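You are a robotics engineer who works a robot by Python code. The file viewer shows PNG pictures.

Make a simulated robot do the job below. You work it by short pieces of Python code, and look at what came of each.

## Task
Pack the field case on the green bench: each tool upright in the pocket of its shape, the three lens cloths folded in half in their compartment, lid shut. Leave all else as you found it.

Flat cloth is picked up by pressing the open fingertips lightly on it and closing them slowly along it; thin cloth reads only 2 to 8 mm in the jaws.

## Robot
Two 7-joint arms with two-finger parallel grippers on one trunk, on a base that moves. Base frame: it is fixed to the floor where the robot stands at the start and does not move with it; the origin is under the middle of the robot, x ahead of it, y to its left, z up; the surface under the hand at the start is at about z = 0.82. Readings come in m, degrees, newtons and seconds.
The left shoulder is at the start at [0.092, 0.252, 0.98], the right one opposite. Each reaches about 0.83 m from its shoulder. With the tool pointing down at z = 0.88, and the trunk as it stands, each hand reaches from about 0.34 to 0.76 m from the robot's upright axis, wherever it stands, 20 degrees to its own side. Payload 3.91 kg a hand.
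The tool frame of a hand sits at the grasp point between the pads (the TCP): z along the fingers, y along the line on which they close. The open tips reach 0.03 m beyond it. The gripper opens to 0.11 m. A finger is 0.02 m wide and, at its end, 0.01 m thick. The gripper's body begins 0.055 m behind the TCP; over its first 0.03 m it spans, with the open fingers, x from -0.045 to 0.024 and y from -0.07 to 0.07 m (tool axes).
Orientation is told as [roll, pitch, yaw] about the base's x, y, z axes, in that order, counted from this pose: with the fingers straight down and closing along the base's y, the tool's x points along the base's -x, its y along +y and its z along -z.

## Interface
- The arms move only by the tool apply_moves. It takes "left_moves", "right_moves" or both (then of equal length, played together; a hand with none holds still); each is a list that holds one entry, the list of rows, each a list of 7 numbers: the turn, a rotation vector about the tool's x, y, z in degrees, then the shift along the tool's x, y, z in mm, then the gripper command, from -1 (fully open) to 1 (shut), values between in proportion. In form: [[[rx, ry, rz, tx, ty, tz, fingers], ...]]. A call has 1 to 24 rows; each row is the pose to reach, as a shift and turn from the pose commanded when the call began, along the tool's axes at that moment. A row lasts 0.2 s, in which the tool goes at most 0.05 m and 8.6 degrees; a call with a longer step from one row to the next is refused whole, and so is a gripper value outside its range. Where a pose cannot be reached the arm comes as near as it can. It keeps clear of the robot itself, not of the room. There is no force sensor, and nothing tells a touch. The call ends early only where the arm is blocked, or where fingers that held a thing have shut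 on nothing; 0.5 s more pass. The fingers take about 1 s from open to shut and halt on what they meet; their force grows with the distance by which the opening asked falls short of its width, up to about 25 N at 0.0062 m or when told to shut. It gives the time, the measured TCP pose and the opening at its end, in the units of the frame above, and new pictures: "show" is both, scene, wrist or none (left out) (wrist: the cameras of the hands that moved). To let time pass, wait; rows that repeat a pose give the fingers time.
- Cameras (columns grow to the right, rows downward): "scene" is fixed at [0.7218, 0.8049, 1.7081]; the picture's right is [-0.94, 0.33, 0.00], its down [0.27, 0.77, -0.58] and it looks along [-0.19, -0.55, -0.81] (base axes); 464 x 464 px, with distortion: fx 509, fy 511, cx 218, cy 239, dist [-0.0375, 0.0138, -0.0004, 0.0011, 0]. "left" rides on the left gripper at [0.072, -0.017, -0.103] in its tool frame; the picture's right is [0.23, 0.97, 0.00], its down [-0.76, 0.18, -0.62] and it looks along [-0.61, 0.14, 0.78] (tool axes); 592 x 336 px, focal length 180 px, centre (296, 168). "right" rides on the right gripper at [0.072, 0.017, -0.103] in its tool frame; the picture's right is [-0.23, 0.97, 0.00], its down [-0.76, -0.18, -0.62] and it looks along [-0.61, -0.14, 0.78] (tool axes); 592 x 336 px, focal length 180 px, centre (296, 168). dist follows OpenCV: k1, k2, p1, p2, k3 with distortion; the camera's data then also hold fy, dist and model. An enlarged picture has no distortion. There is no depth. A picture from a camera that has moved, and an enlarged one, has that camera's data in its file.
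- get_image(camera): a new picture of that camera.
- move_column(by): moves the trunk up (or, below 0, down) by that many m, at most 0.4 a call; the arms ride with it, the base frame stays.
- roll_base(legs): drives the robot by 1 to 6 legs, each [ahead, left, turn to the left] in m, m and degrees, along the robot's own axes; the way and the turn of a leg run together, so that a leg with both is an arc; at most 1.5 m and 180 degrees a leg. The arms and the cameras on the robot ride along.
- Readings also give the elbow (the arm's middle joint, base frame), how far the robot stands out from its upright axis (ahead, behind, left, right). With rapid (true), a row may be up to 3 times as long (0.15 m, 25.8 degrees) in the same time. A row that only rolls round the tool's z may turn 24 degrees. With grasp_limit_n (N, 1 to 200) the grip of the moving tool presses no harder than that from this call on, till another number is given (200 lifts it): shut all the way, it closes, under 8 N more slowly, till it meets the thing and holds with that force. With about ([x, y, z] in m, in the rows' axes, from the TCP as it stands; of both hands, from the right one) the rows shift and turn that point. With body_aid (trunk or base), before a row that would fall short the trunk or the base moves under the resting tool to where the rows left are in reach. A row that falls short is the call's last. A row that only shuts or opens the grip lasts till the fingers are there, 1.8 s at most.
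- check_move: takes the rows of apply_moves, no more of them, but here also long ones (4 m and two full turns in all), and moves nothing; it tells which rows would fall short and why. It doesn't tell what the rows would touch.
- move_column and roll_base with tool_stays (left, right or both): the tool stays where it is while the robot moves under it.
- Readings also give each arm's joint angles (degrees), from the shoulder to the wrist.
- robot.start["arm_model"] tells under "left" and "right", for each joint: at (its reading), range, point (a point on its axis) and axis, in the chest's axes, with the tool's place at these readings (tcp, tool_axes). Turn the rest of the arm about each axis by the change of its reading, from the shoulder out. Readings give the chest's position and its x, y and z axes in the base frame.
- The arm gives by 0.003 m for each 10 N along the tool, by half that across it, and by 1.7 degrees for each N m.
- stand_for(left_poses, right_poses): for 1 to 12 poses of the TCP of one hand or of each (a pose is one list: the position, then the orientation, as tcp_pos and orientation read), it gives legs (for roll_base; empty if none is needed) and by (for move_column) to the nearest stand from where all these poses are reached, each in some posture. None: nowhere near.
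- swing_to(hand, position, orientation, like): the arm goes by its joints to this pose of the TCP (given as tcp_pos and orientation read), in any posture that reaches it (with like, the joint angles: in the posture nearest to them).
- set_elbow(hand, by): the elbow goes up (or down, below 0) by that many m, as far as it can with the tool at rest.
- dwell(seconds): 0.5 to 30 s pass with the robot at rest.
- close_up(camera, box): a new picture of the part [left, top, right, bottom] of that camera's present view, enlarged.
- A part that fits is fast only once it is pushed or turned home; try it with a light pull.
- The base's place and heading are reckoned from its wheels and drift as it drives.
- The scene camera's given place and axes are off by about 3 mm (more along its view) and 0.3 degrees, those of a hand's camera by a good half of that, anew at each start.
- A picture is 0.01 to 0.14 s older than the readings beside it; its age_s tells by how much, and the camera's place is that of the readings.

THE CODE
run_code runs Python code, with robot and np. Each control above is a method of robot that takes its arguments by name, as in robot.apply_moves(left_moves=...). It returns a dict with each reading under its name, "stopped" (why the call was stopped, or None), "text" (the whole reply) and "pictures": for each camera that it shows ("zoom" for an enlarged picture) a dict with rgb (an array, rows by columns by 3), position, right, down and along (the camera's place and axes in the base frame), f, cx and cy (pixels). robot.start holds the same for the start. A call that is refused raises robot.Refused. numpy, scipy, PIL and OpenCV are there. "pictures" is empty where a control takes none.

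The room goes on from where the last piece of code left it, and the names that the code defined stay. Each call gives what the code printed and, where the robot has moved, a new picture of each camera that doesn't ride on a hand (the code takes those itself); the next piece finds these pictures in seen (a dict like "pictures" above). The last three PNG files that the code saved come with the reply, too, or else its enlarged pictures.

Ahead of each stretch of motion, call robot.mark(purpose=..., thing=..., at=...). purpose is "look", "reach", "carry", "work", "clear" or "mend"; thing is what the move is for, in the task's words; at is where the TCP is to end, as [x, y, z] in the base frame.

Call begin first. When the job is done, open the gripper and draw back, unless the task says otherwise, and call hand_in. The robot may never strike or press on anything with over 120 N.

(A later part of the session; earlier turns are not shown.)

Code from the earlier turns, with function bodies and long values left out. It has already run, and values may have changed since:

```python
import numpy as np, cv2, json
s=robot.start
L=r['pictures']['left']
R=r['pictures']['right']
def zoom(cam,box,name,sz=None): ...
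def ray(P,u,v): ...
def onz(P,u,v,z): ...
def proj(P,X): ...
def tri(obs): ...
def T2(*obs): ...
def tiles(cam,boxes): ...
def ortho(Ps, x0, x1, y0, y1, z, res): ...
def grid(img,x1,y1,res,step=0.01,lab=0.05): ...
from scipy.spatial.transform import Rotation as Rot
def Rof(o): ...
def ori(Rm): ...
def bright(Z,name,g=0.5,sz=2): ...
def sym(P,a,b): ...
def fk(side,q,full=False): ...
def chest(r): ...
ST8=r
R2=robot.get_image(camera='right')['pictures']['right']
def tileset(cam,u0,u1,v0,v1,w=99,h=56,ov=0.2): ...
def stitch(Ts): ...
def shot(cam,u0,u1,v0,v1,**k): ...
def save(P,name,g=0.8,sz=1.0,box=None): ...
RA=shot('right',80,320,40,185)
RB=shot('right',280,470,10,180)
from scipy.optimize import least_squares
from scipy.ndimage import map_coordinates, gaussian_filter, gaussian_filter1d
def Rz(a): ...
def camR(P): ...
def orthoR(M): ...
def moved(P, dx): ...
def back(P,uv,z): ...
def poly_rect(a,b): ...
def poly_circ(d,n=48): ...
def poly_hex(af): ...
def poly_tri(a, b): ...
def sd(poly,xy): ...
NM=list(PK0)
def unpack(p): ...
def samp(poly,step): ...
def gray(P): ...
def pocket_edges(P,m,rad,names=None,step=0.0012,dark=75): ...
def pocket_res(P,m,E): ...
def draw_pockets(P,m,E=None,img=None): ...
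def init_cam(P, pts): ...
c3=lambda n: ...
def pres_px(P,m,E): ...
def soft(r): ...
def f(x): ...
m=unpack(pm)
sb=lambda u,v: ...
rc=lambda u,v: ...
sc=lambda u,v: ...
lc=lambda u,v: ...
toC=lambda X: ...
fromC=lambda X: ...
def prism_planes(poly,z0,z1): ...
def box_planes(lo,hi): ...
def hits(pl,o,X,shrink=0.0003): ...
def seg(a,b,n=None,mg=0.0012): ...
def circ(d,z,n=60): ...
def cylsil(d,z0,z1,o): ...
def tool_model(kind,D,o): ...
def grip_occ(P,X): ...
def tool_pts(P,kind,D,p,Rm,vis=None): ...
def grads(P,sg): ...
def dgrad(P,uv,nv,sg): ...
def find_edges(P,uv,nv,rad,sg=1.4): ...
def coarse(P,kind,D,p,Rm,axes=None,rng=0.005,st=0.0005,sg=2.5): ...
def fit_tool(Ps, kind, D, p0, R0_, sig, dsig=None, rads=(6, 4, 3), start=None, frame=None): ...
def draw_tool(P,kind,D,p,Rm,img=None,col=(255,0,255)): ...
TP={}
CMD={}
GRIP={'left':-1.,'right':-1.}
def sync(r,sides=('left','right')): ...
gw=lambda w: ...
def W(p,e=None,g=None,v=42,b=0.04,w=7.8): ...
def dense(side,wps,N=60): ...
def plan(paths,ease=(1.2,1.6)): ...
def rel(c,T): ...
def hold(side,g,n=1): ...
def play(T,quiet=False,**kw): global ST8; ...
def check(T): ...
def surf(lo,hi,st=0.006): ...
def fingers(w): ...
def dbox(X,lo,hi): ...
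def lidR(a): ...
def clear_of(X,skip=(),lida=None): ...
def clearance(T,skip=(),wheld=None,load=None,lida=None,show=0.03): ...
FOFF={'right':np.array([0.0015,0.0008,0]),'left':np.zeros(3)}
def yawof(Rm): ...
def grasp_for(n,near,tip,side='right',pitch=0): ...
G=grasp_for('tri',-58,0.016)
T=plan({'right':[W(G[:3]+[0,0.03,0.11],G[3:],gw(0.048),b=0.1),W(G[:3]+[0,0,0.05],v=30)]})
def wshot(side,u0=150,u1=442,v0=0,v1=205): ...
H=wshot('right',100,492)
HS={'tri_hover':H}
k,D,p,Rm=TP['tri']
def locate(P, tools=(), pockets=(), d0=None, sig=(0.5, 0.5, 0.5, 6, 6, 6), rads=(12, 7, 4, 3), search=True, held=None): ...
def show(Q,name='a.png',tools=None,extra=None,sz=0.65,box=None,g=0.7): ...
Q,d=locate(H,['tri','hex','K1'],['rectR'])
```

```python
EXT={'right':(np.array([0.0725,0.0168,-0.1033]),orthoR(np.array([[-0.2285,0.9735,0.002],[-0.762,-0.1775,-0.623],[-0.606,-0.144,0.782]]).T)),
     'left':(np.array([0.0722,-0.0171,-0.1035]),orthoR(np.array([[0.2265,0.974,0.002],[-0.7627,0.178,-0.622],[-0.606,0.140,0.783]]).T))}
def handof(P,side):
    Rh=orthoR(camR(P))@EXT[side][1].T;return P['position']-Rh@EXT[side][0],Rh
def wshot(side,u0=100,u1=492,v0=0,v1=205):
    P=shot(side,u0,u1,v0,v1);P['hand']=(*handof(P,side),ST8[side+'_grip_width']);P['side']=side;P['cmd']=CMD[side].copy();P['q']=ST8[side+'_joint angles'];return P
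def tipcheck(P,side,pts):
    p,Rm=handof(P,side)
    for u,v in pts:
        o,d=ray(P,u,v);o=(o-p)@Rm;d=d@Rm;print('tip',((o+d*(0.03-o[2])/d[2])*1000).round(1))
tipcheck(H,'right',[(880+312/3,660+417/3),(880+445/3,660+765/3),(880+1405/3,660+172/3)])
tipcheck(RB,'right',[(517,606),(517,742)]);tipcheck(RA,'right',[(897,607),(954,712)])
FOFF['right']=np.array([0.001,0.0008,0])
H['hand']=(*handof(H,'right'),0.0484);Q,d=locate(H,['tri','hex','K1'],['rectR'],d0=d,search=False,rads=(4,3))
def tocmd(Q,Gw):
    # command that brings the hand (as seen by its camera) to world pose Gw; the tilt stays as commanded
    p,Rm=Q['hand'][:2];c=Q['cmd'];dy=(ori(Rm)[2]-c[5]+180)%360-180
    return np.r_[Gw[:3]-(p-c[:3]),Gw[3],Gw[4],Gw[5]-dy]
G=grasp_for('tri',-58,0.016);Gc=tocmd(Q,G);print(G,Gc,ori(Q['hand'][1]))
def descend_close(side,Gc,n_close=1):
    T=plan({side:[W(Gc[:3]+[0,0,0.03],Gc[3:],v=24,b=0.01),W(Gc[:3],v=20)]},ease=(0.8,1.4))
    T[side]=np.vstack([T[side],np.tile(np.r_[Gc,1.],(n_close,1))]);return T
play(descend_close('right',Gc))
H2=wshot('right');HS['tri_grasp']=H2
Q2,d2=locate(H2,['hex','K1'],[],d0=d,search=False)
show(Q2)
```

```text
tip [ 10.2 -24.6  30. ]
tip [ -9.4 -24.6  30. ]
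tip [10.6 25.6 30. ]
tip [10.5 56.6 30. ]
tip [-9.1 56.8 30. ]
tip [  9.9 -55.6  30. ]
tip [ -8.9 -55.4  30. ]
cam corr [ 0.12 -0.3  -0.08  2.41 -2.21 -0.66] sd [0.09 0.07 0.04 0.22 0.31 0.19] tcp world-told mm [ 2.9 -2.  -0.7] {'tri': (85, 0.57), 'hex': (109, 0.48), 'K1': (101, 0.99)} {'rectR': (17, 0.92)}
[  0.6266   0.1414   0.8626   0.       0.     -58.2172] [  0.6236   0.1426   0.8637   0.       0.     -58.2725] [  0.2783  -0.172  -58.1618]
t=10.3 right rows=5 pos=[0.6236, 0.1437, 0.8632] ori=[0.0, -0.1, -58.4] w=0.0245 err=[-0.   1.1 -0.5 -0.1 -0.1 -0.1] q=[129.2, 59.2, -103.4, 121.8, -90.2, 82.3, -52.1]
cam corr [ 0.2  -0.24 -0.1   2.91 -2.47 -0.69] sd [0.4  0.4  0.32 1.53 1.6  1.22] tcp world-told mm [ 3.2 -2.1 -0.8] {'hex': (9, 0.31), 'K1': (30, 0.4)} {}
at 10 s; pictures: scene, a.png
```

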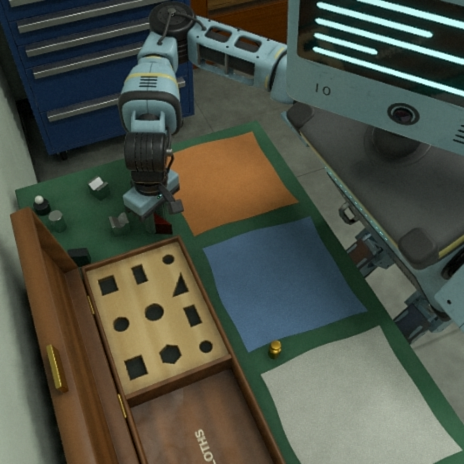

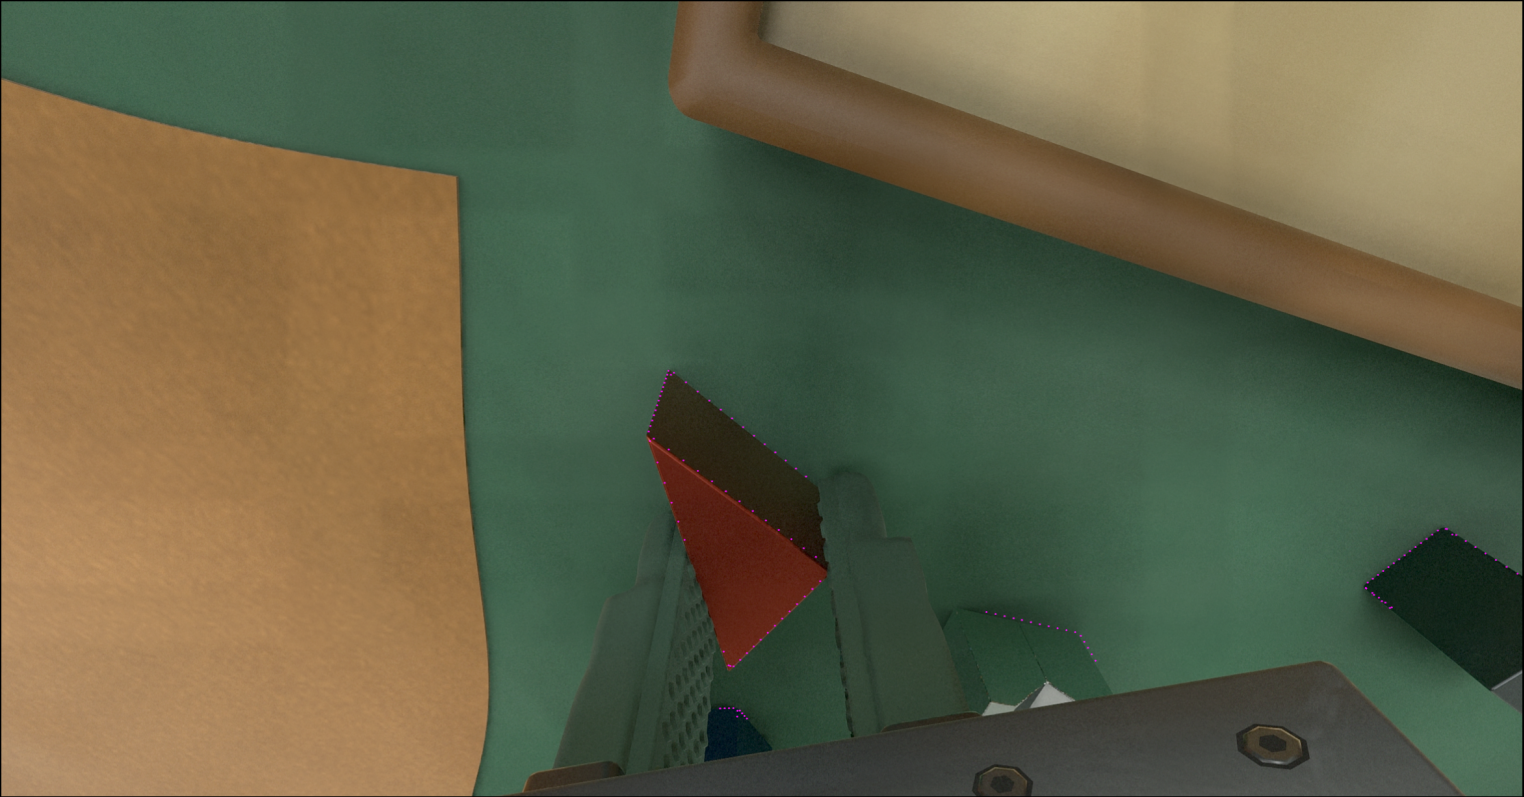

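```python
def held_from(Q,n):
    k,D,p,Rm=TP[n];hp,hR=Q['hand'][:2];return (k,D,(p-hp)@hR,hR.T@Rm)
def load_pts(held):
    k,D,tp,tR=held;return tool_model(k,D,np.array([1.,0,1]))[0][:,:3]@tR.T+tp
SYM=dict(tri=360,hex=60,sq=180,rect=180)
def place_for(held,pk,near,zb,tilt=(0,0)):
    # world hand pose that has the tool's foot centred on the pocket at height zb
    k,D,tp,tR=held;psi=near
    if k in SYM:
        cur=yawof(Rof([*tilt,near])@tR);psi=near+(m['yaw']-cur+SYM[k]/2)%SYM[k]-SYM[k]/2
    e=np.r_[tilt,psi];return np.r_[np.r_[m['c'][pk],zb]-Rof(e)@tp,e]
ZI=m['zt']+0.001
HELD=held_from(Q2,'tri');print(HELD)
Ph=place_for(HELD,'tri',56,ZI+0.013);print(Ph)
c=CMD['right']
T=plan({'right':[W(c[:3]+[0,0,0.035],v=25,b=0.02),W([c[0],c[1]+0.01,0.95],c[3:]+[0,0,18],b=0.05),W([*Ph[:2],0.945],Ph[3:],b=0.035),W(Ph[:3],v=25)]})
clearance(T,skip=['tri'],wheld=0.025,load=load_pts(HELD))
robot.mark(purpose='carry',thing='red triangular tool',at=list(map(float,Ph[:3]-[0,0,0.023])))
play(T);TP0=dict(TP);TP.pop('tri')
H=wshot('right');HS['tri_place']=H
Q,d=locate(H,[],['tri','rectF','smR','big','rectR','hex','cyl'],held=HELD)
hp,hR=Q['hand'][:2]
show(Q,extra=(HELD[0],HELD[1],hp+hR@HELD[2],hR@HELD[3]),tools=[])
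```

```text
('tri', array([35.2669, 31.9303, 41.6274]), array([ 0.0031, -0.0014,  0.0456]), array([[-0.6127, -0.7903, -0.0021],
       [-0.7903,  0.6126,  0.0043],
       [-0.0021,  0.0043, -1.    ]]))
[ 0.6258  0.327   0.9192  0.      0.     55.7163]
right 18 rows; clearance mm {'bench': np.float64(1.0), 'insert': np.float64(12.9), 'case': np.float64(17.7), 'V2': np.float64(26.3)}
t=14.2 right rows=18 pos=[0.6262, 0.328, 0.919] ori=[0.0, 0.1, 55.7] w=0.0244 err=[ 0.4  1.  -0.2 -0.1  0.1 -0. ] q=[129.9, 28.0, -94.1, 108.1, -82.9, 87.6, -148.7]
cam corr [ 0.1  -0.22 -0.06  2.75  0.17 -0.44] sd [0.2  0.12 0.06 0.3  0.67 0.37] tcp world-told mm [ 3.2  0.3 -0.1] {} {'tri': (40, 0.07), 'rectF': (10, 0.17), 'smR': (36, 0.2), 'rectR': (72, 0.13)}
at 14 s; pictures: scene, a.png
```

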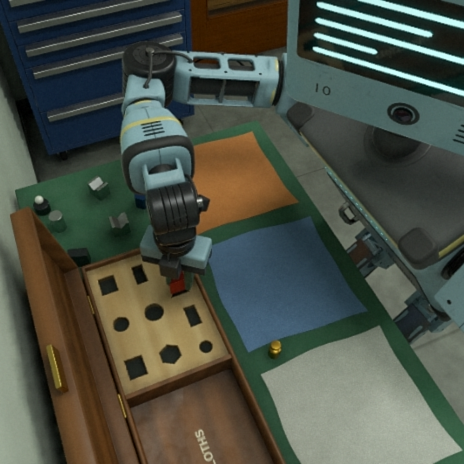

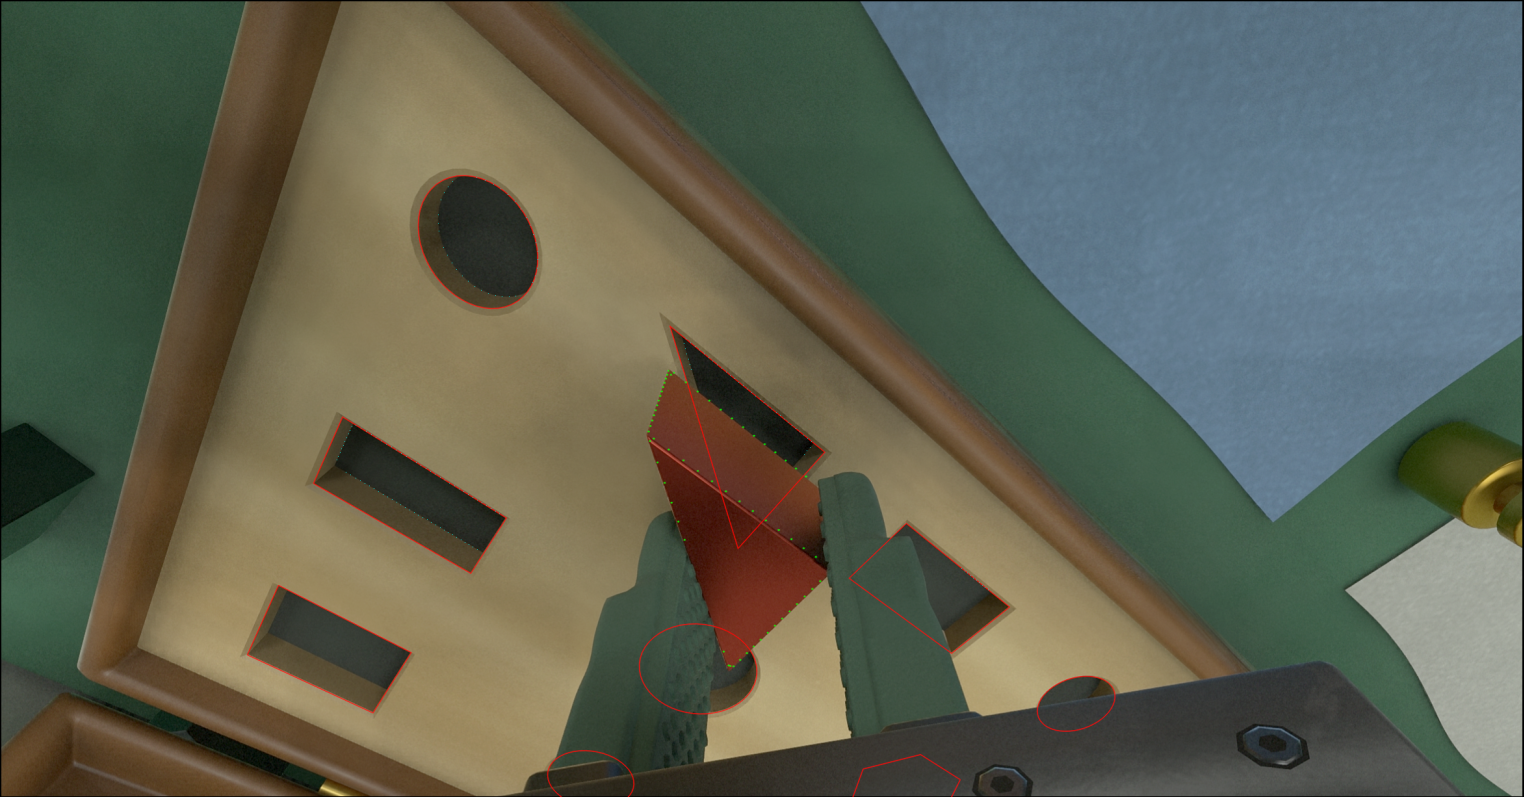

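```python
def gray(P):
    if 'g' not in P:
        a=P['rgb'].astype(np.float32);P['g']=gaussian_filter(np.maximum(1.6*a[...,0]-1.1*a[...,2],0),0.9)
    return P['g']
def refit_held(Q,held,sig=(1.5,1.5,2,1,0.7,0.4),rads=(6,4,3)):
    k,D,tp,tR=held;hp,hR=Q['hand'][:2];sig=list(sig)
    if k not in SYM: sig[2]=0.01
    D_,p,Rm,info=fit_tool([Q],k,D,hp+hR@tp,hR@tR,sig,rads=rads,frame=hR)
    print('held refit',info['x'].round(2),'sd',info['sd'].round(2),info['n'],round(info['med'],2),'tilt',np.degrees(Rm[:2,2]).round(1))
    return (k,D,(p-hp)@hR,hR.T@Rm)
H.pop('g',None)
Q,d=locate(H,[],['tri','rectF','smR','big','rectR','sqR','smL'],held=HELD,d0=None)
HELD=refit_held(Q,HELD)
def insert_plan(Q,held,pk,zb=None,side='right'):
    k,D,tp,tR=held;hp,hR=Q['hand'][:2];c=Q['cmd'];p=hp+hR@tp;Rm=hR@tR
    dyaw=(m['yaw']-yawof(Rm)+SYM[k]/2)%SYM[k]-SYM[k]/2 if k in SYM else 0
    zb=m['zf']+0.001 if zb is None else zb
    p2=hp+Rz(dyaw)@(p-hp);sh=np.r_[m['c'][pk],zb]-p2
    print('foot now',p,'shift mm',(sh*1000).round(2),'dyaw',round(dyaw,2),'tilt',np.degrees(Rm[:2,2]).round(1))
    Pc=np.r_[c[:3]+sh,c[3],c[4],c[5]+dyaw];h0=p[2]-zb;g=GRIP[side];dz=ZI-zb
    hs=[dz+(h0-dz)*0.7,dz+(h0-dz)*0.3,dz+0.0005,dz*0.55,dz*0.15,0];fr=[0.7,1,1,1,1,1]
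    return {side:np.array([np.r_[c[:2]+f_*(Pc[:2]-c[:2]),Pc[2]+h,c[3:]+f_*(Pc[3:]-c[3:]),g] for h,f_ in zip(hs,fr)])}
T=insert_plan(Q,HELD,'tri');print(T['right']);clearance(T,wheld=0.025)
play(T)
H2=wshot('right');HS['tri_in']=H2
Q2,d2=locate(H2,[],['rectF','smR','rectR','sqR'],held=HELD,d0=d,search=False)
h2=refit_held(Q2,HELD);hp,hR=Q2['hand'][:2];print(hp+hR@h2[2],m['c']['tri'],m['zf'])
show(Q2,extra=(h2[0],h2[1],hp+hR@h2[2],hR@h2[3]),tools=[])
```

```text
cam corr [ 0.24 -0.34 -0.03  2.45 -0.33 -0.79] sd [0.09 0.05 0.03 0.11 0.35 0.19] tcp world-told mm [ 3.1  0.1 -0.2] {} {'tri': (41, 0.09), 'rectF': (14, 0.18), 'smR': (38, 0.3), 'big': (4, 0.43), 'rectR': (73, 0.1), 'sqR': (72, 0.48)}
held refit [-0.43  0.49  0.27  0.15 -0.05 -0.61] sd [0.19 0.25 0.19 0.14 0.1  0.23] 60 0.46 tilt [0.4 0.3]
foot now [0.6277 0.3247 0.8734] shift mm [ -2.51  -1.05 -23.65] dyaw 0.31 tilt [0.4 0.3]
[[ 0.624   0.3262  0.9154  0.      0.     55.9308  1.    ]
 [ 0.6233  0.3259  0.9103  0.      0.     56.0226  1.    ]
 [ 0.6233  0.3259  0.9069  0.      0.     56.0226  1.    ]
 [ 0.6233  0.3259  0.9016  0.      0.     56.0226  1.    ]
 [ 0.6233  0.3259  0.8972  0.      0.     56.0226  1.    ]
 [ 0.6233  0.3259  0.8956  0.      0.     56.0226  1.    ]]
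right 6 rows; clearance mm {'case': np.float64(4.3), 'insert': np.float64(5.0)}
t=15.7 right rows=6 pos=[0.6234, 0.3269, 0.8955] ori=[0.0, 0.1, 56.2] w=0.0244 err=[ 0.1  1.  -0.1 -0.1  0.1  0.2] q=[127.6, 28.3, -95.5, 109.0, -85.6, 85.9, -148.5]
cam corr [ 0.27 -0.38 -0.04  2.66 -0.57 -1.14] sd [0.1  0.05 0.03 0.08 0.32 0.23] tcp world-told mm [ 3.4 -0.1 -0.5] {} {'rectF': (7, 0.35), 'smR': (38, 0.3), 'rectR': (71, 0.24), 'sqR': (70, 0.66)}
held refit [ 0.13 -0.19  0.1  -0.06 -0.1  -0.15] sd [0.39 0.45 0.2  0.33 0.27 0.26] 47 0.2 tilt [0.1 0.1]
[0.6256 0.3233 0.8496] [0.6252 0.3236] 0.848795243781965
at 16 s; pictures: scene, a.png
```

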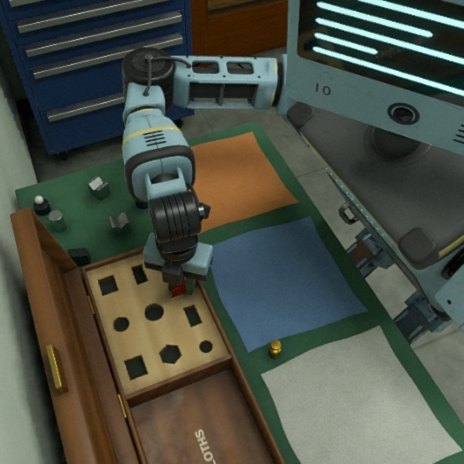

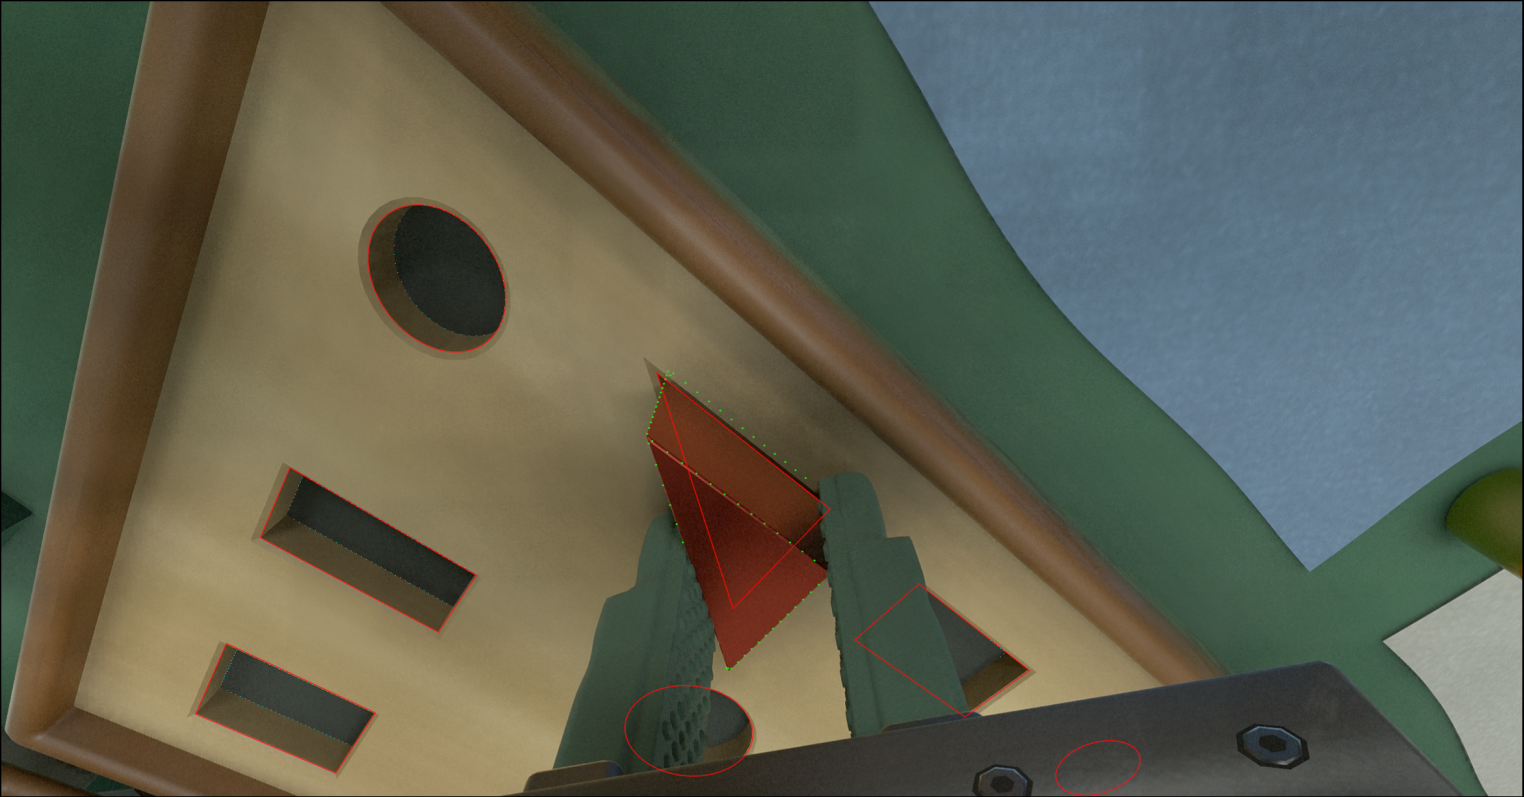

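```python
def seat(n,held,Q,pk):
    k,D,tp,tR=held;yw=yawof(Q['hand'][1]@tR)
    if k in SYM: yw+=(m['yaw']-yw+SYM[k]/2)%SYM[k]-SYM[k]/2
    TP[n]=(k,D,np.r_[m['c'][pk],m['zf']],Rz(yw));FREE.remove(pk)
FREE=list(NM);OFFP=np.array([0.003,-0.0012,-0.001]);OFFQ=np.array([0.0035,0.0011,-0.0004])
def release_rows(side,wopen,up=0.042):
    c=CMD[side];return np.array([np.r_[c,gw(wopen)]])
def go_next(side,wopen,G,wnext,zc=0.945,hover=0.05,off=None,skip=(),dry=False,thing='',prev=''):
    off=OFFP if off is None else off;c=CMD[side].copy();g0=GRIP[side];GRIP[side]=gw(wopen);Hp=G[:3]-off+[0,0,hover]
    dirn=np.r_[Hp[:2]-c[:2],0];dirn/=np.linalg.norm(dirn)
    T=plan({side:[W(c[:3]+[0,0,0.03],v=30,b=0.008),W(np.r_[c[:2],zc+0.008],g=gw(wopen),b=0.025),W(np.r_[Hp[:2],max(zc,Hp[2]+0.02)],G[3:],gw(wnext),b=0.03),W(Hp,v=30)]},ease=(1.0,1.5))
    T[side]=np.vstack([np.r_[c,gw(wopen)],T[side]]);GRIP[side]=g0
    clearance(T,skip=skip,show=0.02)
    if dry: check(T);return T
    robot.mark(purpose='reach',thing=thing,at=list(map(float,G[:3])))
    return play(T)
seat('tri',HELD,Q2,'tri')
G=grasp_for('hex',20,0.016);print(G)
go_next('right',0.030,G,0.05,thing='blue hexagonal tool')
H=wshot('right');HS['hex_hover']=H
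Q,d=locate(H,['hex','V2','V1','br1'],[],d0=[0.15,-0.3,0,2.5,-1,-0.7]);show(Q)
```

```text
[ 0.6378  0.0583  0.8624  0.      0.     20.3315]
right 11 rows; clearance mm {'tri': np.float64(1.6), 'case': np.float64(2.3), 'insert': np.float64(5.0)}
t=18.6 right rows=11 pos=[0.6345, 0.0607, 0.9124] ori=[-0.1, 0.0, 20.6] w=0.0504 err=[-0.3  1.2 -1.  -0.1 -0.   0.3] q=[131.0, 71.3, -96.3, 118.9, -86.0, 91.1, -145.7]
cam corr [ 0.07 -1.1   0.1   1.34 -3.01 -1.37] sd [0.15 0.12 0.05 0.38 0.5  0.21] tcp world-told mm [ 3.3 -2.8  0.1] {'hex': (180, 0.88), 'V2': (69, 1.04), 'V1': (12, 1.26), 'br1': (189, 0.61)} {}
at 19 s; pictures: scene, a.png
```

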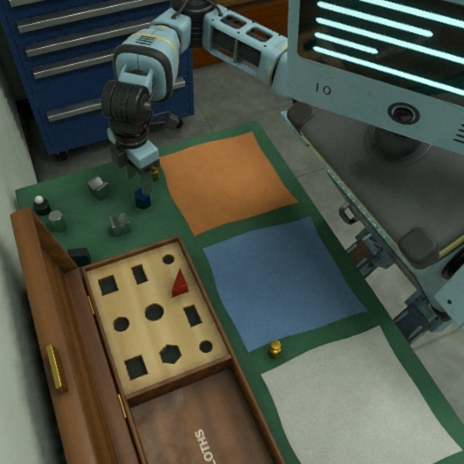

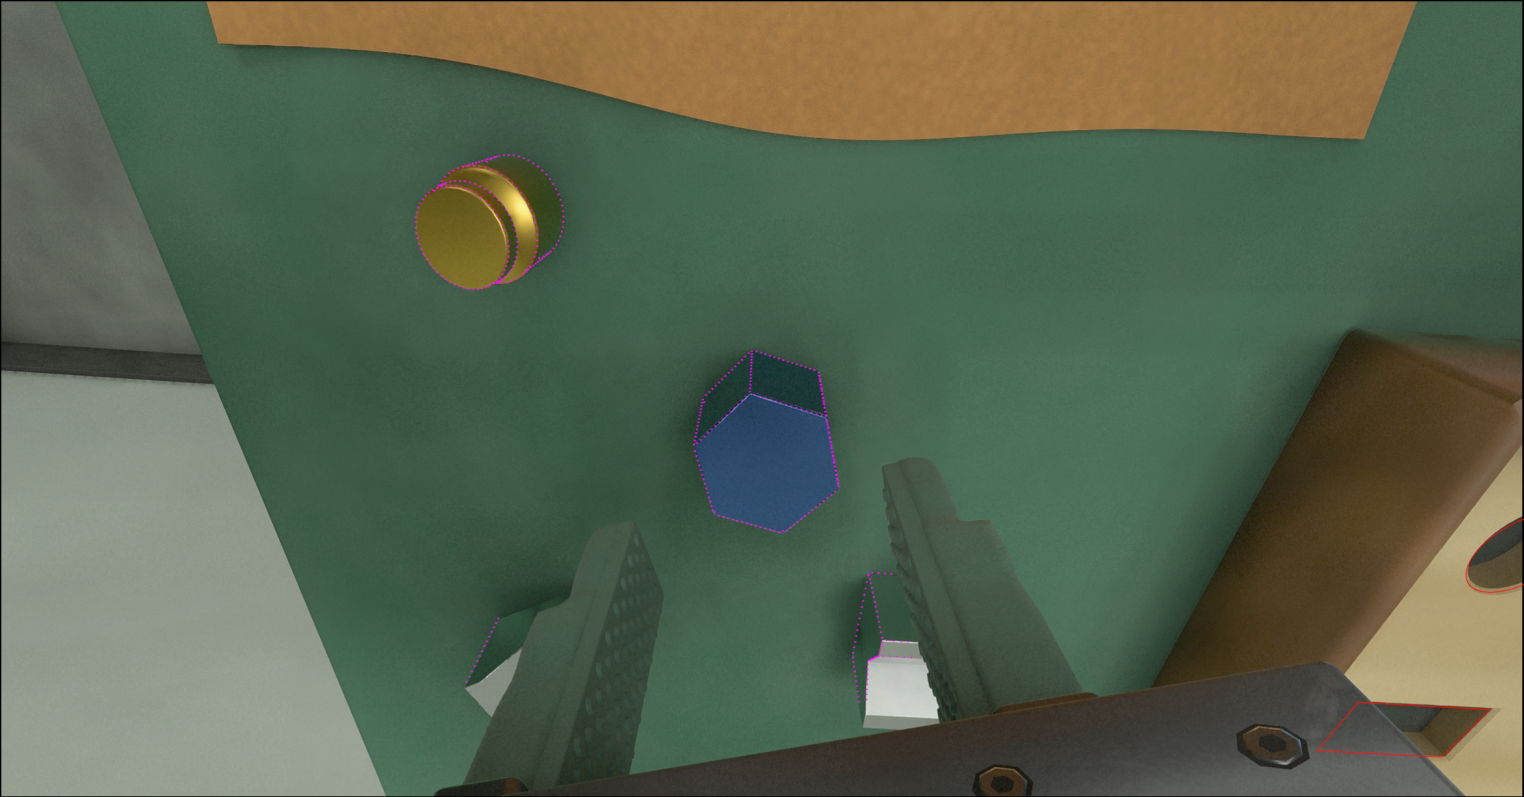

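```python
D0=np.array([0.15,-0.3,-0.05,2.5,-1.5,-0.7]);SG=(0.1,0.1,0.15,5,5,1.0)
Q,d=locate(H,['hex','V2','br1'],['smR','rectR'],d0=D0,sig=SG)
def refit_table(Q,n,zs=0.4):
    k,D,p,Rm=TP[n];D_,p2,R2_,info=fit_tool([Q],k,D,p,Rm,[.01,.01,3 if k in SYM else .01,2,2,zs],rads=(6,4,3));print(n,'refit',info['x'].round(2),info['n'],round(info['med'],2));TP[n]=(k,D,p2,R2_)
refit_table(Q,'hex')
def pick(side,Q,d,n,near,tip,others=(),pockets=(),pitch=0):
    G=grasp_for(n,near,tip,side,pitch);Gc=tocmd(Q,G);print('grasp',G,'cmd',Gc);T=descend_close(side,Gc)
    play(T);H2=wshot(side);HS[n+'_grasp']=H2
    Q2=moved(H2,d);Q2['hand']=(*handof(Q2,side),H2['hand'][2])
    held=refit_held(Q2,held_from(Q2,n),sig=(0.4,0.4,2,1,1.5,0.4));print('held',held[2]);return Q2,held
Q2,HELD=pick('right',Q,d,'hex',20,0.016)
def showheld(Q,held,name='a.png',**k):
    hp,hR=Q['hand'][:2];show(Q,name,extra=(held[0],held[1],hp+hR@held[2],hR@held[3]),**k)
showheld(Q2,HELD,tools=[],box=(700,300,1700,1200),sz=0.9)
```

```text
cam corr [ 0.2  -0.54 -0.08  3.11 -3.21 -0.84] sd [0.05 0.08 0.04 0.24 0.19 0.15] tcp world-told mm [ 4.1 -3.  -0.1] {'hex': (179, 0.9), 'V2': (50, 2.25), 'br1': (181, 0.93)} {'smR': (17, 0.63)}
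hex refit [ 0.    0.   -0.24 -0.19 -0.01  0.39] 180 0.56
grasp [ 0.6376  0.0583  0.8628  0.      0.     20.0935] cmd [ 0.6345  0.0599  0.8642  0.      0.     19.9644]
t=20.4 right rows=5 pos=[0.6346, 0.0612, 0.8638] ori=[-0.2, 0.1, 20.1] w=0.0322 err=[ 0.1  1.3 -0.4 -0.2  0.   0.1] q=[125.1, 71.1, -98.3, 118.9, -91.4, 85.4, -144.9]
held refit [-0.05  0.38 -0.2   0.77 -0.41 -0.67] sd [0.16 0.12 0.26 0.1  0.08 0.18] 106 0.47 tilt [0.4 0.1]
held [0.0023 0.0007 0.0458]
at 20 s; pictures: scene, a.png
```

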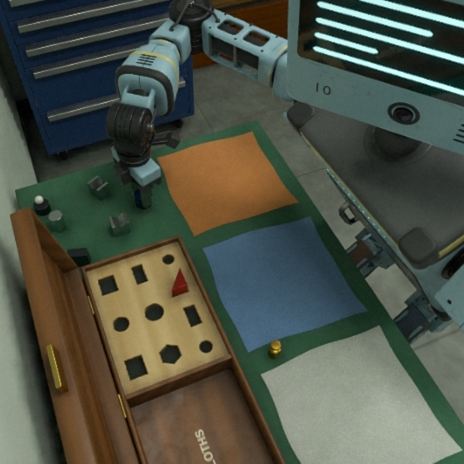

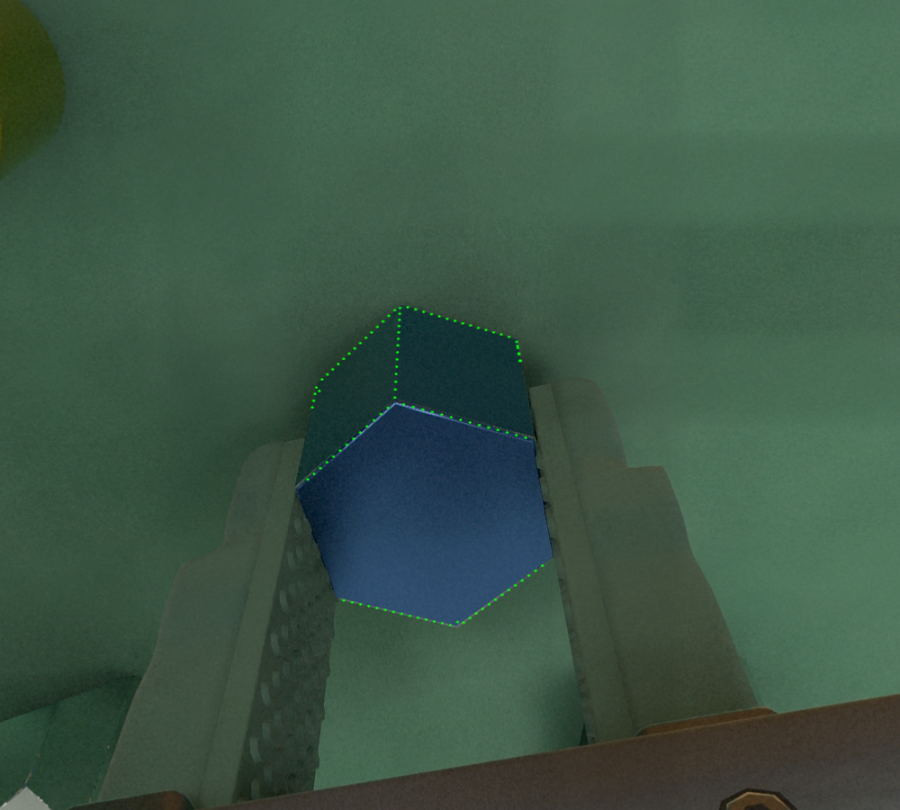

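```python
def carry(side,n,held,pk,near,thing,zfoot=0.908,off=None,tilt=(0,0),dry=False,via=None,hov=0.013):
    off=OFFQ if off is None else off;Ph=place_for(held,pk,near,ZI+hov,tilt);Ph[:3]-=off;c=CMD[side];zc=Ph[2]+zfoot-ZI-hov
    wp=[W(c[:3]+[0,0,0.025],v=25,b=0.012),W([c[0],c[1],zc],b=0.04)]+(via or [])+[W([*Ph[:2],zc],Ph[3:],b=0.022),W(Ph[:3],v=25)]
    T=plan({side:wp});print('hover',Ph)
    clearance(T,skip=[n],wheld=ST8[side+'_grip_width'],load=load_pts(held),show=0.02)
    if dry: check(T);return T
    robot.mark(purpose='carry',thing=thing,at=list(map(float,Ph[:3]-[0,0,0.024])))
    play(T);TP.pop(n)
def vis_pockets(P):
    out=[]
    for n in FREE:
        X=np.r_[m['c'][n],m['zt']]
        if (X-P['position'])@P['along']<0.04: continue
        u,v=proj(P,X)[0];h,w=P['rgb'].shape[:2]
        if 0<u<w and 0<v<h: out.append(n)
    return out
def look_place(side,n,held,d0=None,sig=(0.12,0.12,0.15,5,5,1.5),tools=()):
    H=wshot(side);HS[n+'_place']=H
    Q,d=locate(H,list(tools),vis_pockets(H),held=held,d0=[0.22,-0.34,-0.03,2.6,0,-0.8] if d0 is None else d0,sig=sig)
    held=refit_held(Q,held,sig=(0.6,0.6,2,1,0.7,0.3));showheld(Q,held);return Q,d,held
carry('right','hex',HELD,'hex',33,'blue hexagonal tool')
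Q,d,HELD=look_place('right','hex',HELD)
T=insert_plan(Q,HELD,'hex');clearance(T,wheld=0.033)
```

```text
hover [ 0.6807  0.4439  0.9198  0.      0.     33.2006]
right 14 rows; clearance mm {'bench': np.float64(1.2), 'insert': np.float64(13.2)}
t=23.6 right rows=14 pos=[0.6807, 0.4447, 0.9193] ori=[0.0, -0.1, 33.2] w=0.0322 err=[ 0.   0.8 -0.5  0.1 -0.1 -0. ] q=[129.3, 6.2, -95.1, 78.0, -81.5, 87.4, -134.6]
cam corr [ 0.16 -0.35 -0.09  1.8   0.3  -0.67] sd [0.03 0.05 0.02 0.14 0.12 0.13] tcp world-told mm [ 2.5  0.5 -0.2] {} {'sqL': (24, 0.2), 'cyl': (36, 0.21), 'sqR': (51, 0.22), 'hex': (26, 0.28), 'big': (39, 0.14), 'smL': (36, 0.22), 'rectF': (57, 0.23)}
held refit [-0.07 -0.01  0.22  0.1   0.01 -0.06] sd [0.16 0.12 0.2  0.09 0.07 0.16] 103 0.37 tilt [ 0.5 -0. ]
foot now [0.6802 0.4448 0.873 ] shift mm [  1.69  -0.5  -23.17] dyaw 0.29 tilt [ 0.5 -0. ]
right 6 rows; clearance mm {'insert': np.float64(6.0), 'case': np.float64(18.0)}
at 24 s; pictures: scene, a.png
```

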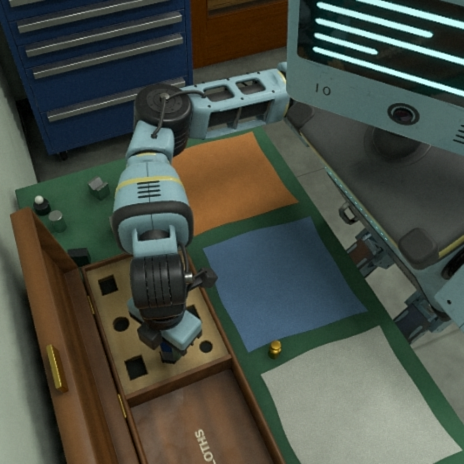

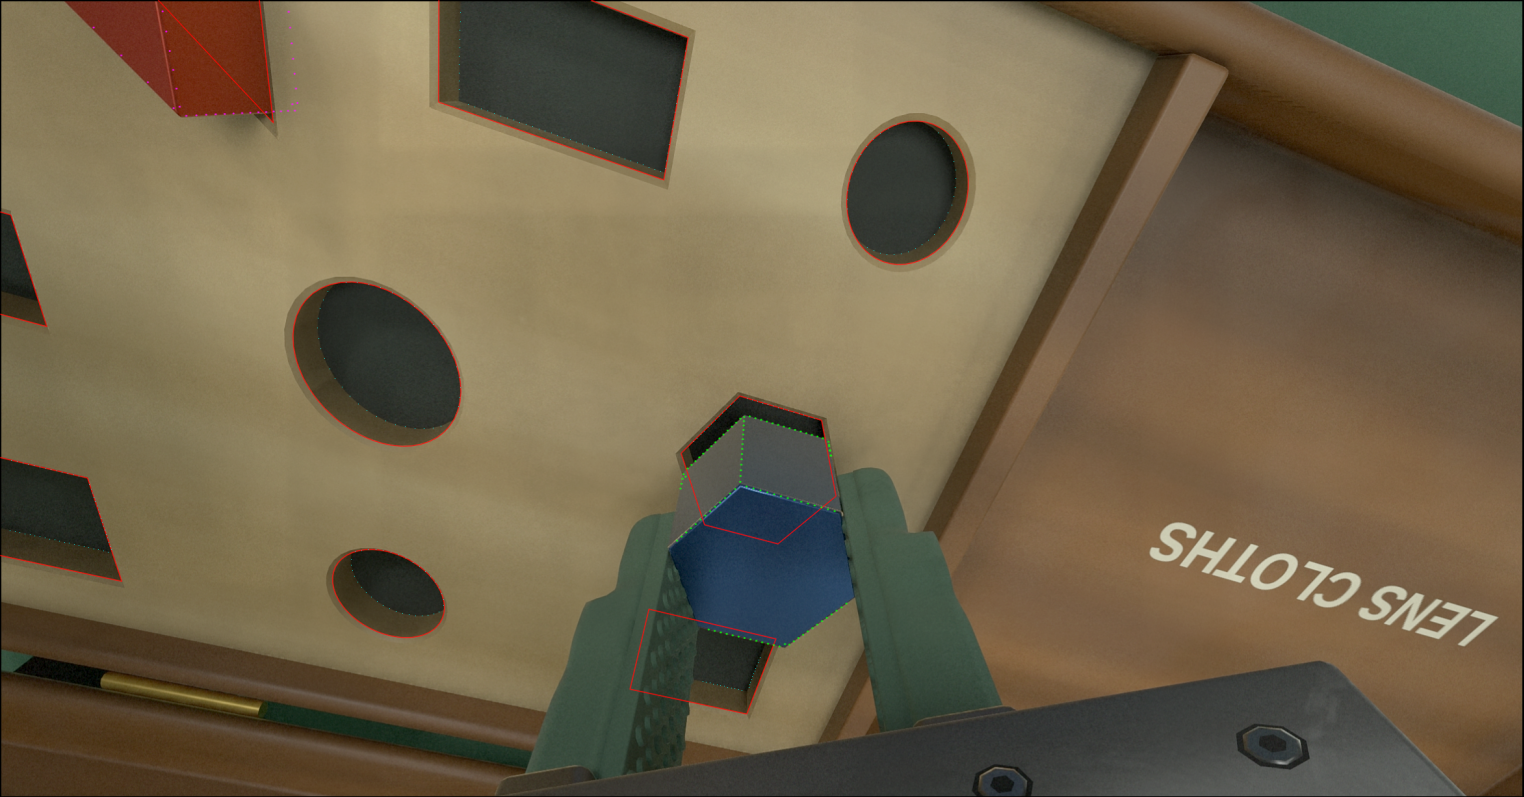

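```python
def do_insert(side,T,n,held,pk,d,zb=None):
    r=play(T);H2=wshot(side);HS[n+'_in']=H2
    Q2,d2=locate(H2,[],[p for p in vis_pockets(H2) if p!=pk],held=held,d0=d,search=False,sig=(0.1,0.1,0.1,0.7,0.7,0.7),rads=(6,4,3))
    h2=refit_held(Q2,held,sig=(1.5,1.5,1,1,0.7,1.0),rads=(8,5,3));hp,hR=Q2['hand'][:2];p=hp+hR@h2[2];e=(p-np.r_[m['c'][pk],m['zf']])*1000
    print('foot minus pocket floor centre mm',e.round(2));showheld(Q2,h2,'b.png',box=(700,300,1700,1200),sz=0.7,tools=[])
    lim=(0.001 if zb is None else zb-m['zf'])*1000+2
    assert np.abs(e[:2]).max()<1.6 and e[2]<lim,'not seated?'
    seat(n,h2,Q2,pk)
def look_pick(side,n,tools,pockets=(),d0=None):
    H=wshot(side);HS[n+'_hover']=H
    Q,d=locate(H,tools,pockets,d0=D0 if d0 is None else d0,sig=SG);refit_table(Q,n);show(Q);return Q,d
do_insert('right',T,'hex',HELD,'hex',d)
G=grasp_for('V2',3,0.016);print(G)
go_next('right',0.042,G,0.047,thing='V-block')
Q,d=look_pick('right','V2',['V2','K1','cyl'],['smR','rectR'])
```

```text
t=25.2 right rows=6 pos=[0.6826, 0.4441, 0.8965] ori=[0.0, -0.1, 33.2] w=0.0322 err=[ 0.2  0.7 -0.1  0.1 -0.1 -0.3] q=[127.3, 6.2, -96.2, 77.9, -83.2, 85.7, -134.7]
cam corr [ 0.11 -0.33 -0.1   2.03  0.45 -0.68] sd [0.04 0.05 0.02 0.12 0.13 0.11] tcp world-told mm [ 2.7  0.5 -0.2] {} {'sqL': (28, 0.22), 'cyl': (35, 0.22), 'big': (39, 0.2), 'smL': (37, 0.27), 'rectF': (54, 0.16)}
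held refit [-0.94  0.14 -0.13 -1.02  0.15  1.44] sd [0.22 0.17 0.27 0.15 0.12 0.21] 90 0.41 tilt [ 1.1 -0.7]
foot minus pocket floor centre mm [ 1.22  0.64 -0.16]
[0.7024 0.1148 0.8623 0.     0.     3.5213]
right 13 rows; clearance mm {'hex': np.float64(3.5), 'insert': np.float64(6.0), 'case': np.float64(14.1)}
t=28.4 right rows=13 pos=[0.6994, 0.1162, 0.9131] ori=[-0.2, 0.0, 3.7] w=0.0472 err=[-0.   0.2 -0.2 -0.2 -0.   0.2] q=[131.3, 56.3, -98.0, 104.7, -84.8, 89.0, -128.4]
Traceback (most recent call last):
  File "code30", line 12, in look_pick
    Q,d=locate(H,tools,pockets,d0=D0 if d0 is None else d0,sig=SG);refit_table(Q,n);show(Q);return Q,d
        ~~~~~~^^^^^^^^^^^^^^^^^^^^^^^^^^^^^^^^^^^^^^^^^^^^^^^^^^^^
  File "code22", line 38, in locate
    uv,nv,vis=tool_pts(Q,*TP[n]);e,w=find_edges(Q,uv,nv,rad);M.append((n,vis,e,nv,w))
                                     ~~~~~~~~~~^^^^^^^^^^^^^
  File "code19", line 70, in find_edges
    t=np.arange(-rad,rad+0.01,0.5);G=dgrad(P,uv[:,None]+t[None,:,None]*nv[:,None],nv[:,None],sg)
                                     ~~~~~^^^^^^^^^^^^^^^^^^^^^^^^^^^^^^^^^^^^^^^^^^^^^^^^^^^^^^
  File "code19", line 66, in dgrad
    gx,gy=grads(P,sg);sh=uv.shape[:-1];u=(uv[...,0]-0.5).astype(np.float32).reshape(sh[0],-1);v=(uv[...,1]-0.5).astype(np.float32).reshape(sh[0],-1)
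                                         ~~~~~~~~~~~~~~~~~~~~~~~~~~~~~~~~~~~~~~~~~~^^^^^^^^^^
ValueError: cannot reshape array of size 0 into shape (0,newaxis)
at 28 s; pictures: scene, b.png
```

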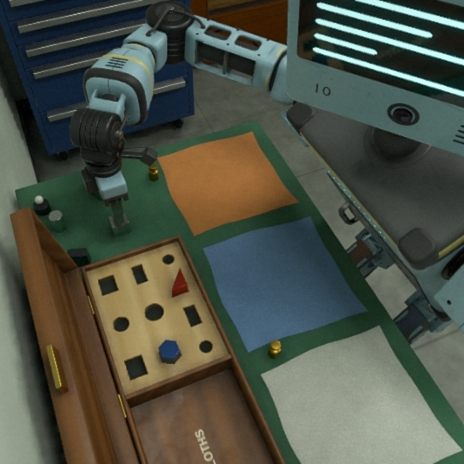

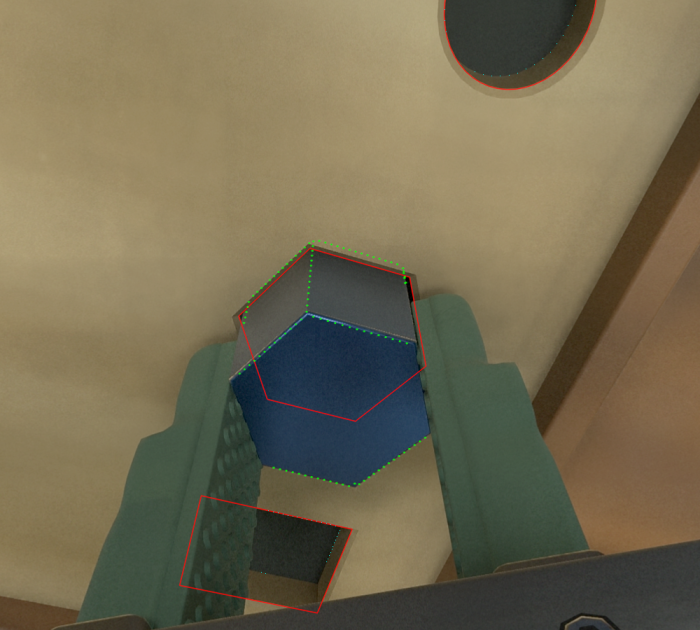

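```python
_tool_pts0=tool_pts
def tool_pts(P,kind,D,p,Rm,vis=None):
    if vis is None:
        o=(P['position']-p)@Rm;E,S=tool_model(kind,D,o);X=E[:,:3]@Rm.T+p;vis=np.ones(len(E),bool)
        for pl in S: vis&=~hits(pl,o,E[:,:3],0.0005)
        vis&=~grip_occ(P,X);vis&=(X-P['position'])@P['along']>0.03
        oc=toC(P['position']);Y=toC(X)
        vis&=~hits(box_planes([-0.1,-0.14,0.8],[0.1,0.14,ZI+0.001]),oc,Y,0)
        vis&=~hits(box_planes([-0.103,-0.143,0.8],[0.103,-0.133,0.873]),oc,Y,0)
        uv=proj(P,X);h,w=P['rgb'].shape[:2];vis&=(uv[:,0]>8)&(uv[:,0]<w-8)&(uv[:,1]>8)&(uv[:,1]<h-8)
    return _tool_pts0(P,kind,D,p,Rm,vis)
def look_pick(side,n,tools=None,pockets=None,d0=None,sig=None):
    H=wshot(side);HS[n+'_hover']=H
    tools=[t for t in (TP if tools is None else tools) if TP[t][2][2]<0.84 and len(tool_pts(H,*TP[t])[0])>25]
    Q,d=locate(H,tools,vis_pockets(H) if pockets is None else pockets,d0=D0 if d0 is None else d0,sig=SG if sig is None else sig);refit_table(Q,n);show(Q);return Q,d
Q,d=look_pick('right','V2')
```

```text
cam corr [ 0.13 -0.35 -0.07  3.59 -1.75 -0.31] sd [0.03 0.05 0.02 0.14 0.16 0.08] tcp world-told mm [ 4.2 -1.6  0.1] {'V2': (148, 0.56), 'V1': (179, 0.88), 'br1': (51, 1.32)} {'sqR': (77, 0.13), 'rectR': (57, 0.08)}
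V2 refit [-0.   -0.   -0.36  0.32 -0.3  -0.71] 168 0.96
at 28 s; pictures: a.png
```

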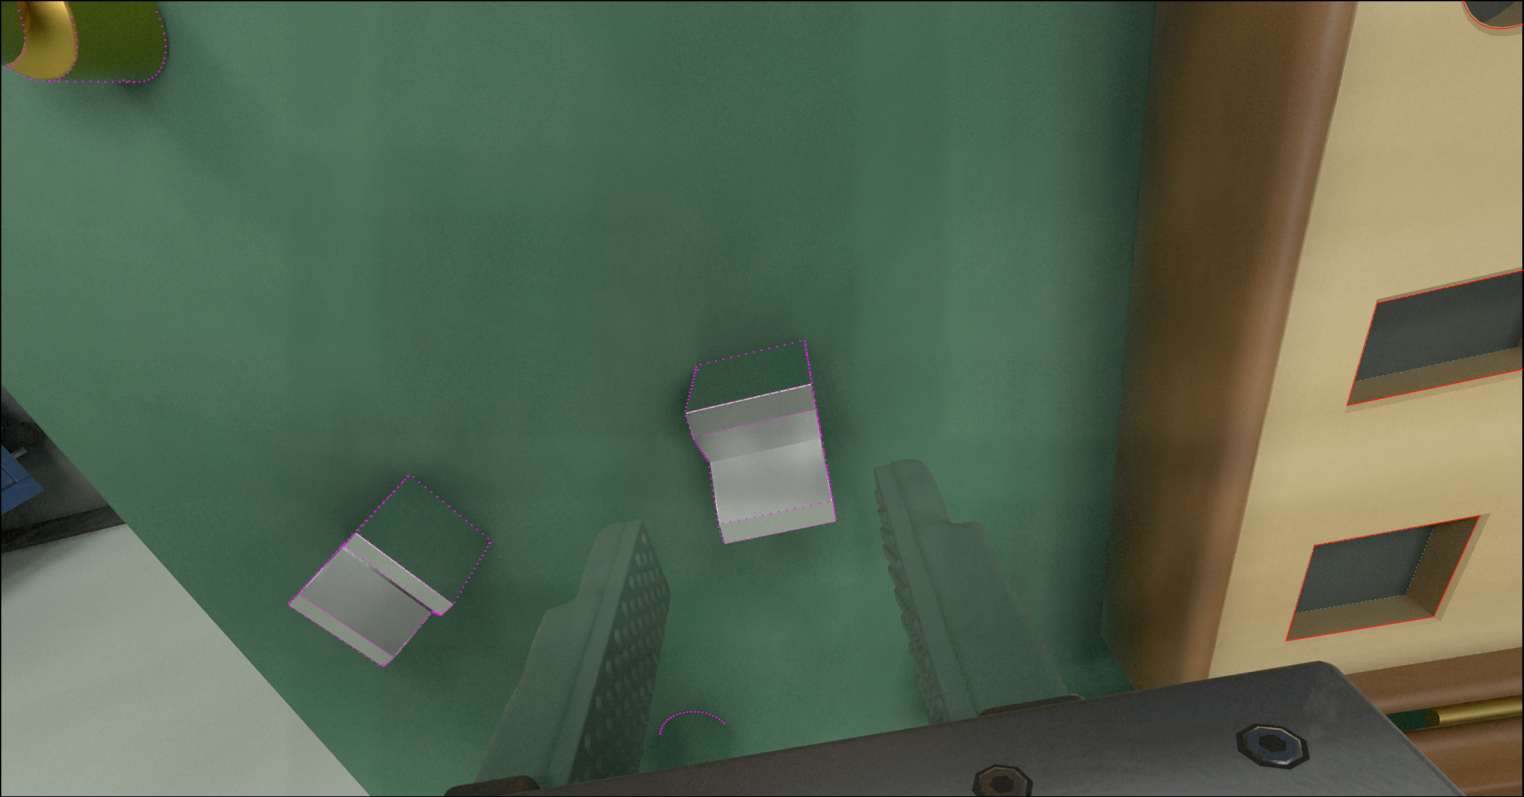

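```python
G=grasp_for('V2',-86,0.016);Gc=tocmd(Q,G)
# the told frame shifts a little with the hand's turn; the first grasp (yaw -58) gave the same offset to 0.6 mm
T=plan({'right':[W(Gc[:3]+[0,0,0.032],Gc[3:],gw(0.056),v=24,b=0.003,w=8.3),W(Gc[:3],v=20)]},ease=(0.8,1.4))
T['right']=np.vstack([T['right'],np.r_[Gc,1.]]);clearance(T,wheld=0.037);check(T)
play(T);H2=wshot('right');HS['V2_grasp']=H2
Q2=moved(H2,d);Q2['hand']=(*handof(Q2,'right'),H2['hand'][2])
HELD=held_from(Q2,'V2');print(HELD[2])
k,D,tp,tR=HELD;hp,hR=Q2['hand'][:2];p=coarse(Q2,k,D,hp+hR@tp,hR@tR,rng=0.004);HELD=(k,D,(p-hp)@hR,tR)
HELD=refit_held(Q2,HELD,sig=(0.4,0.4,2,1,1.5,0.4));print(HELD[2]);showheld(Q2,HELD,tools=[],box=(700,300,1700,1200),sz=0.9)
```

```text
right 15 rows; clearance mm {'V2': np.float64(-3.8), 'bench': np.float64(14.8)}
every row is in reach
t=32.2 right rows=15 pos=[0.6982, 0.1164, 0.8617] ori=[0.1, 0.0, -87.0] w=0.0357 err=[ 0.8  1.1 -0.1  0.  -0.1 -0. ] q=[128.2, 56.3, -102.6, 105.2, -88.4, 82.3, -37.1]
[ 0.0008 -0.0004  0.0457]
held refit [-0.37  0.24 -0.09  0.41  0.01 -0.56] sd [0.17 0.17 0.15 0.15 0.1  0.18] 124 0.49 tilt [-0.4 -0.3]
[0.0006 0.0005 0.0451]
at 32 s; pictures: scene, a.png
```

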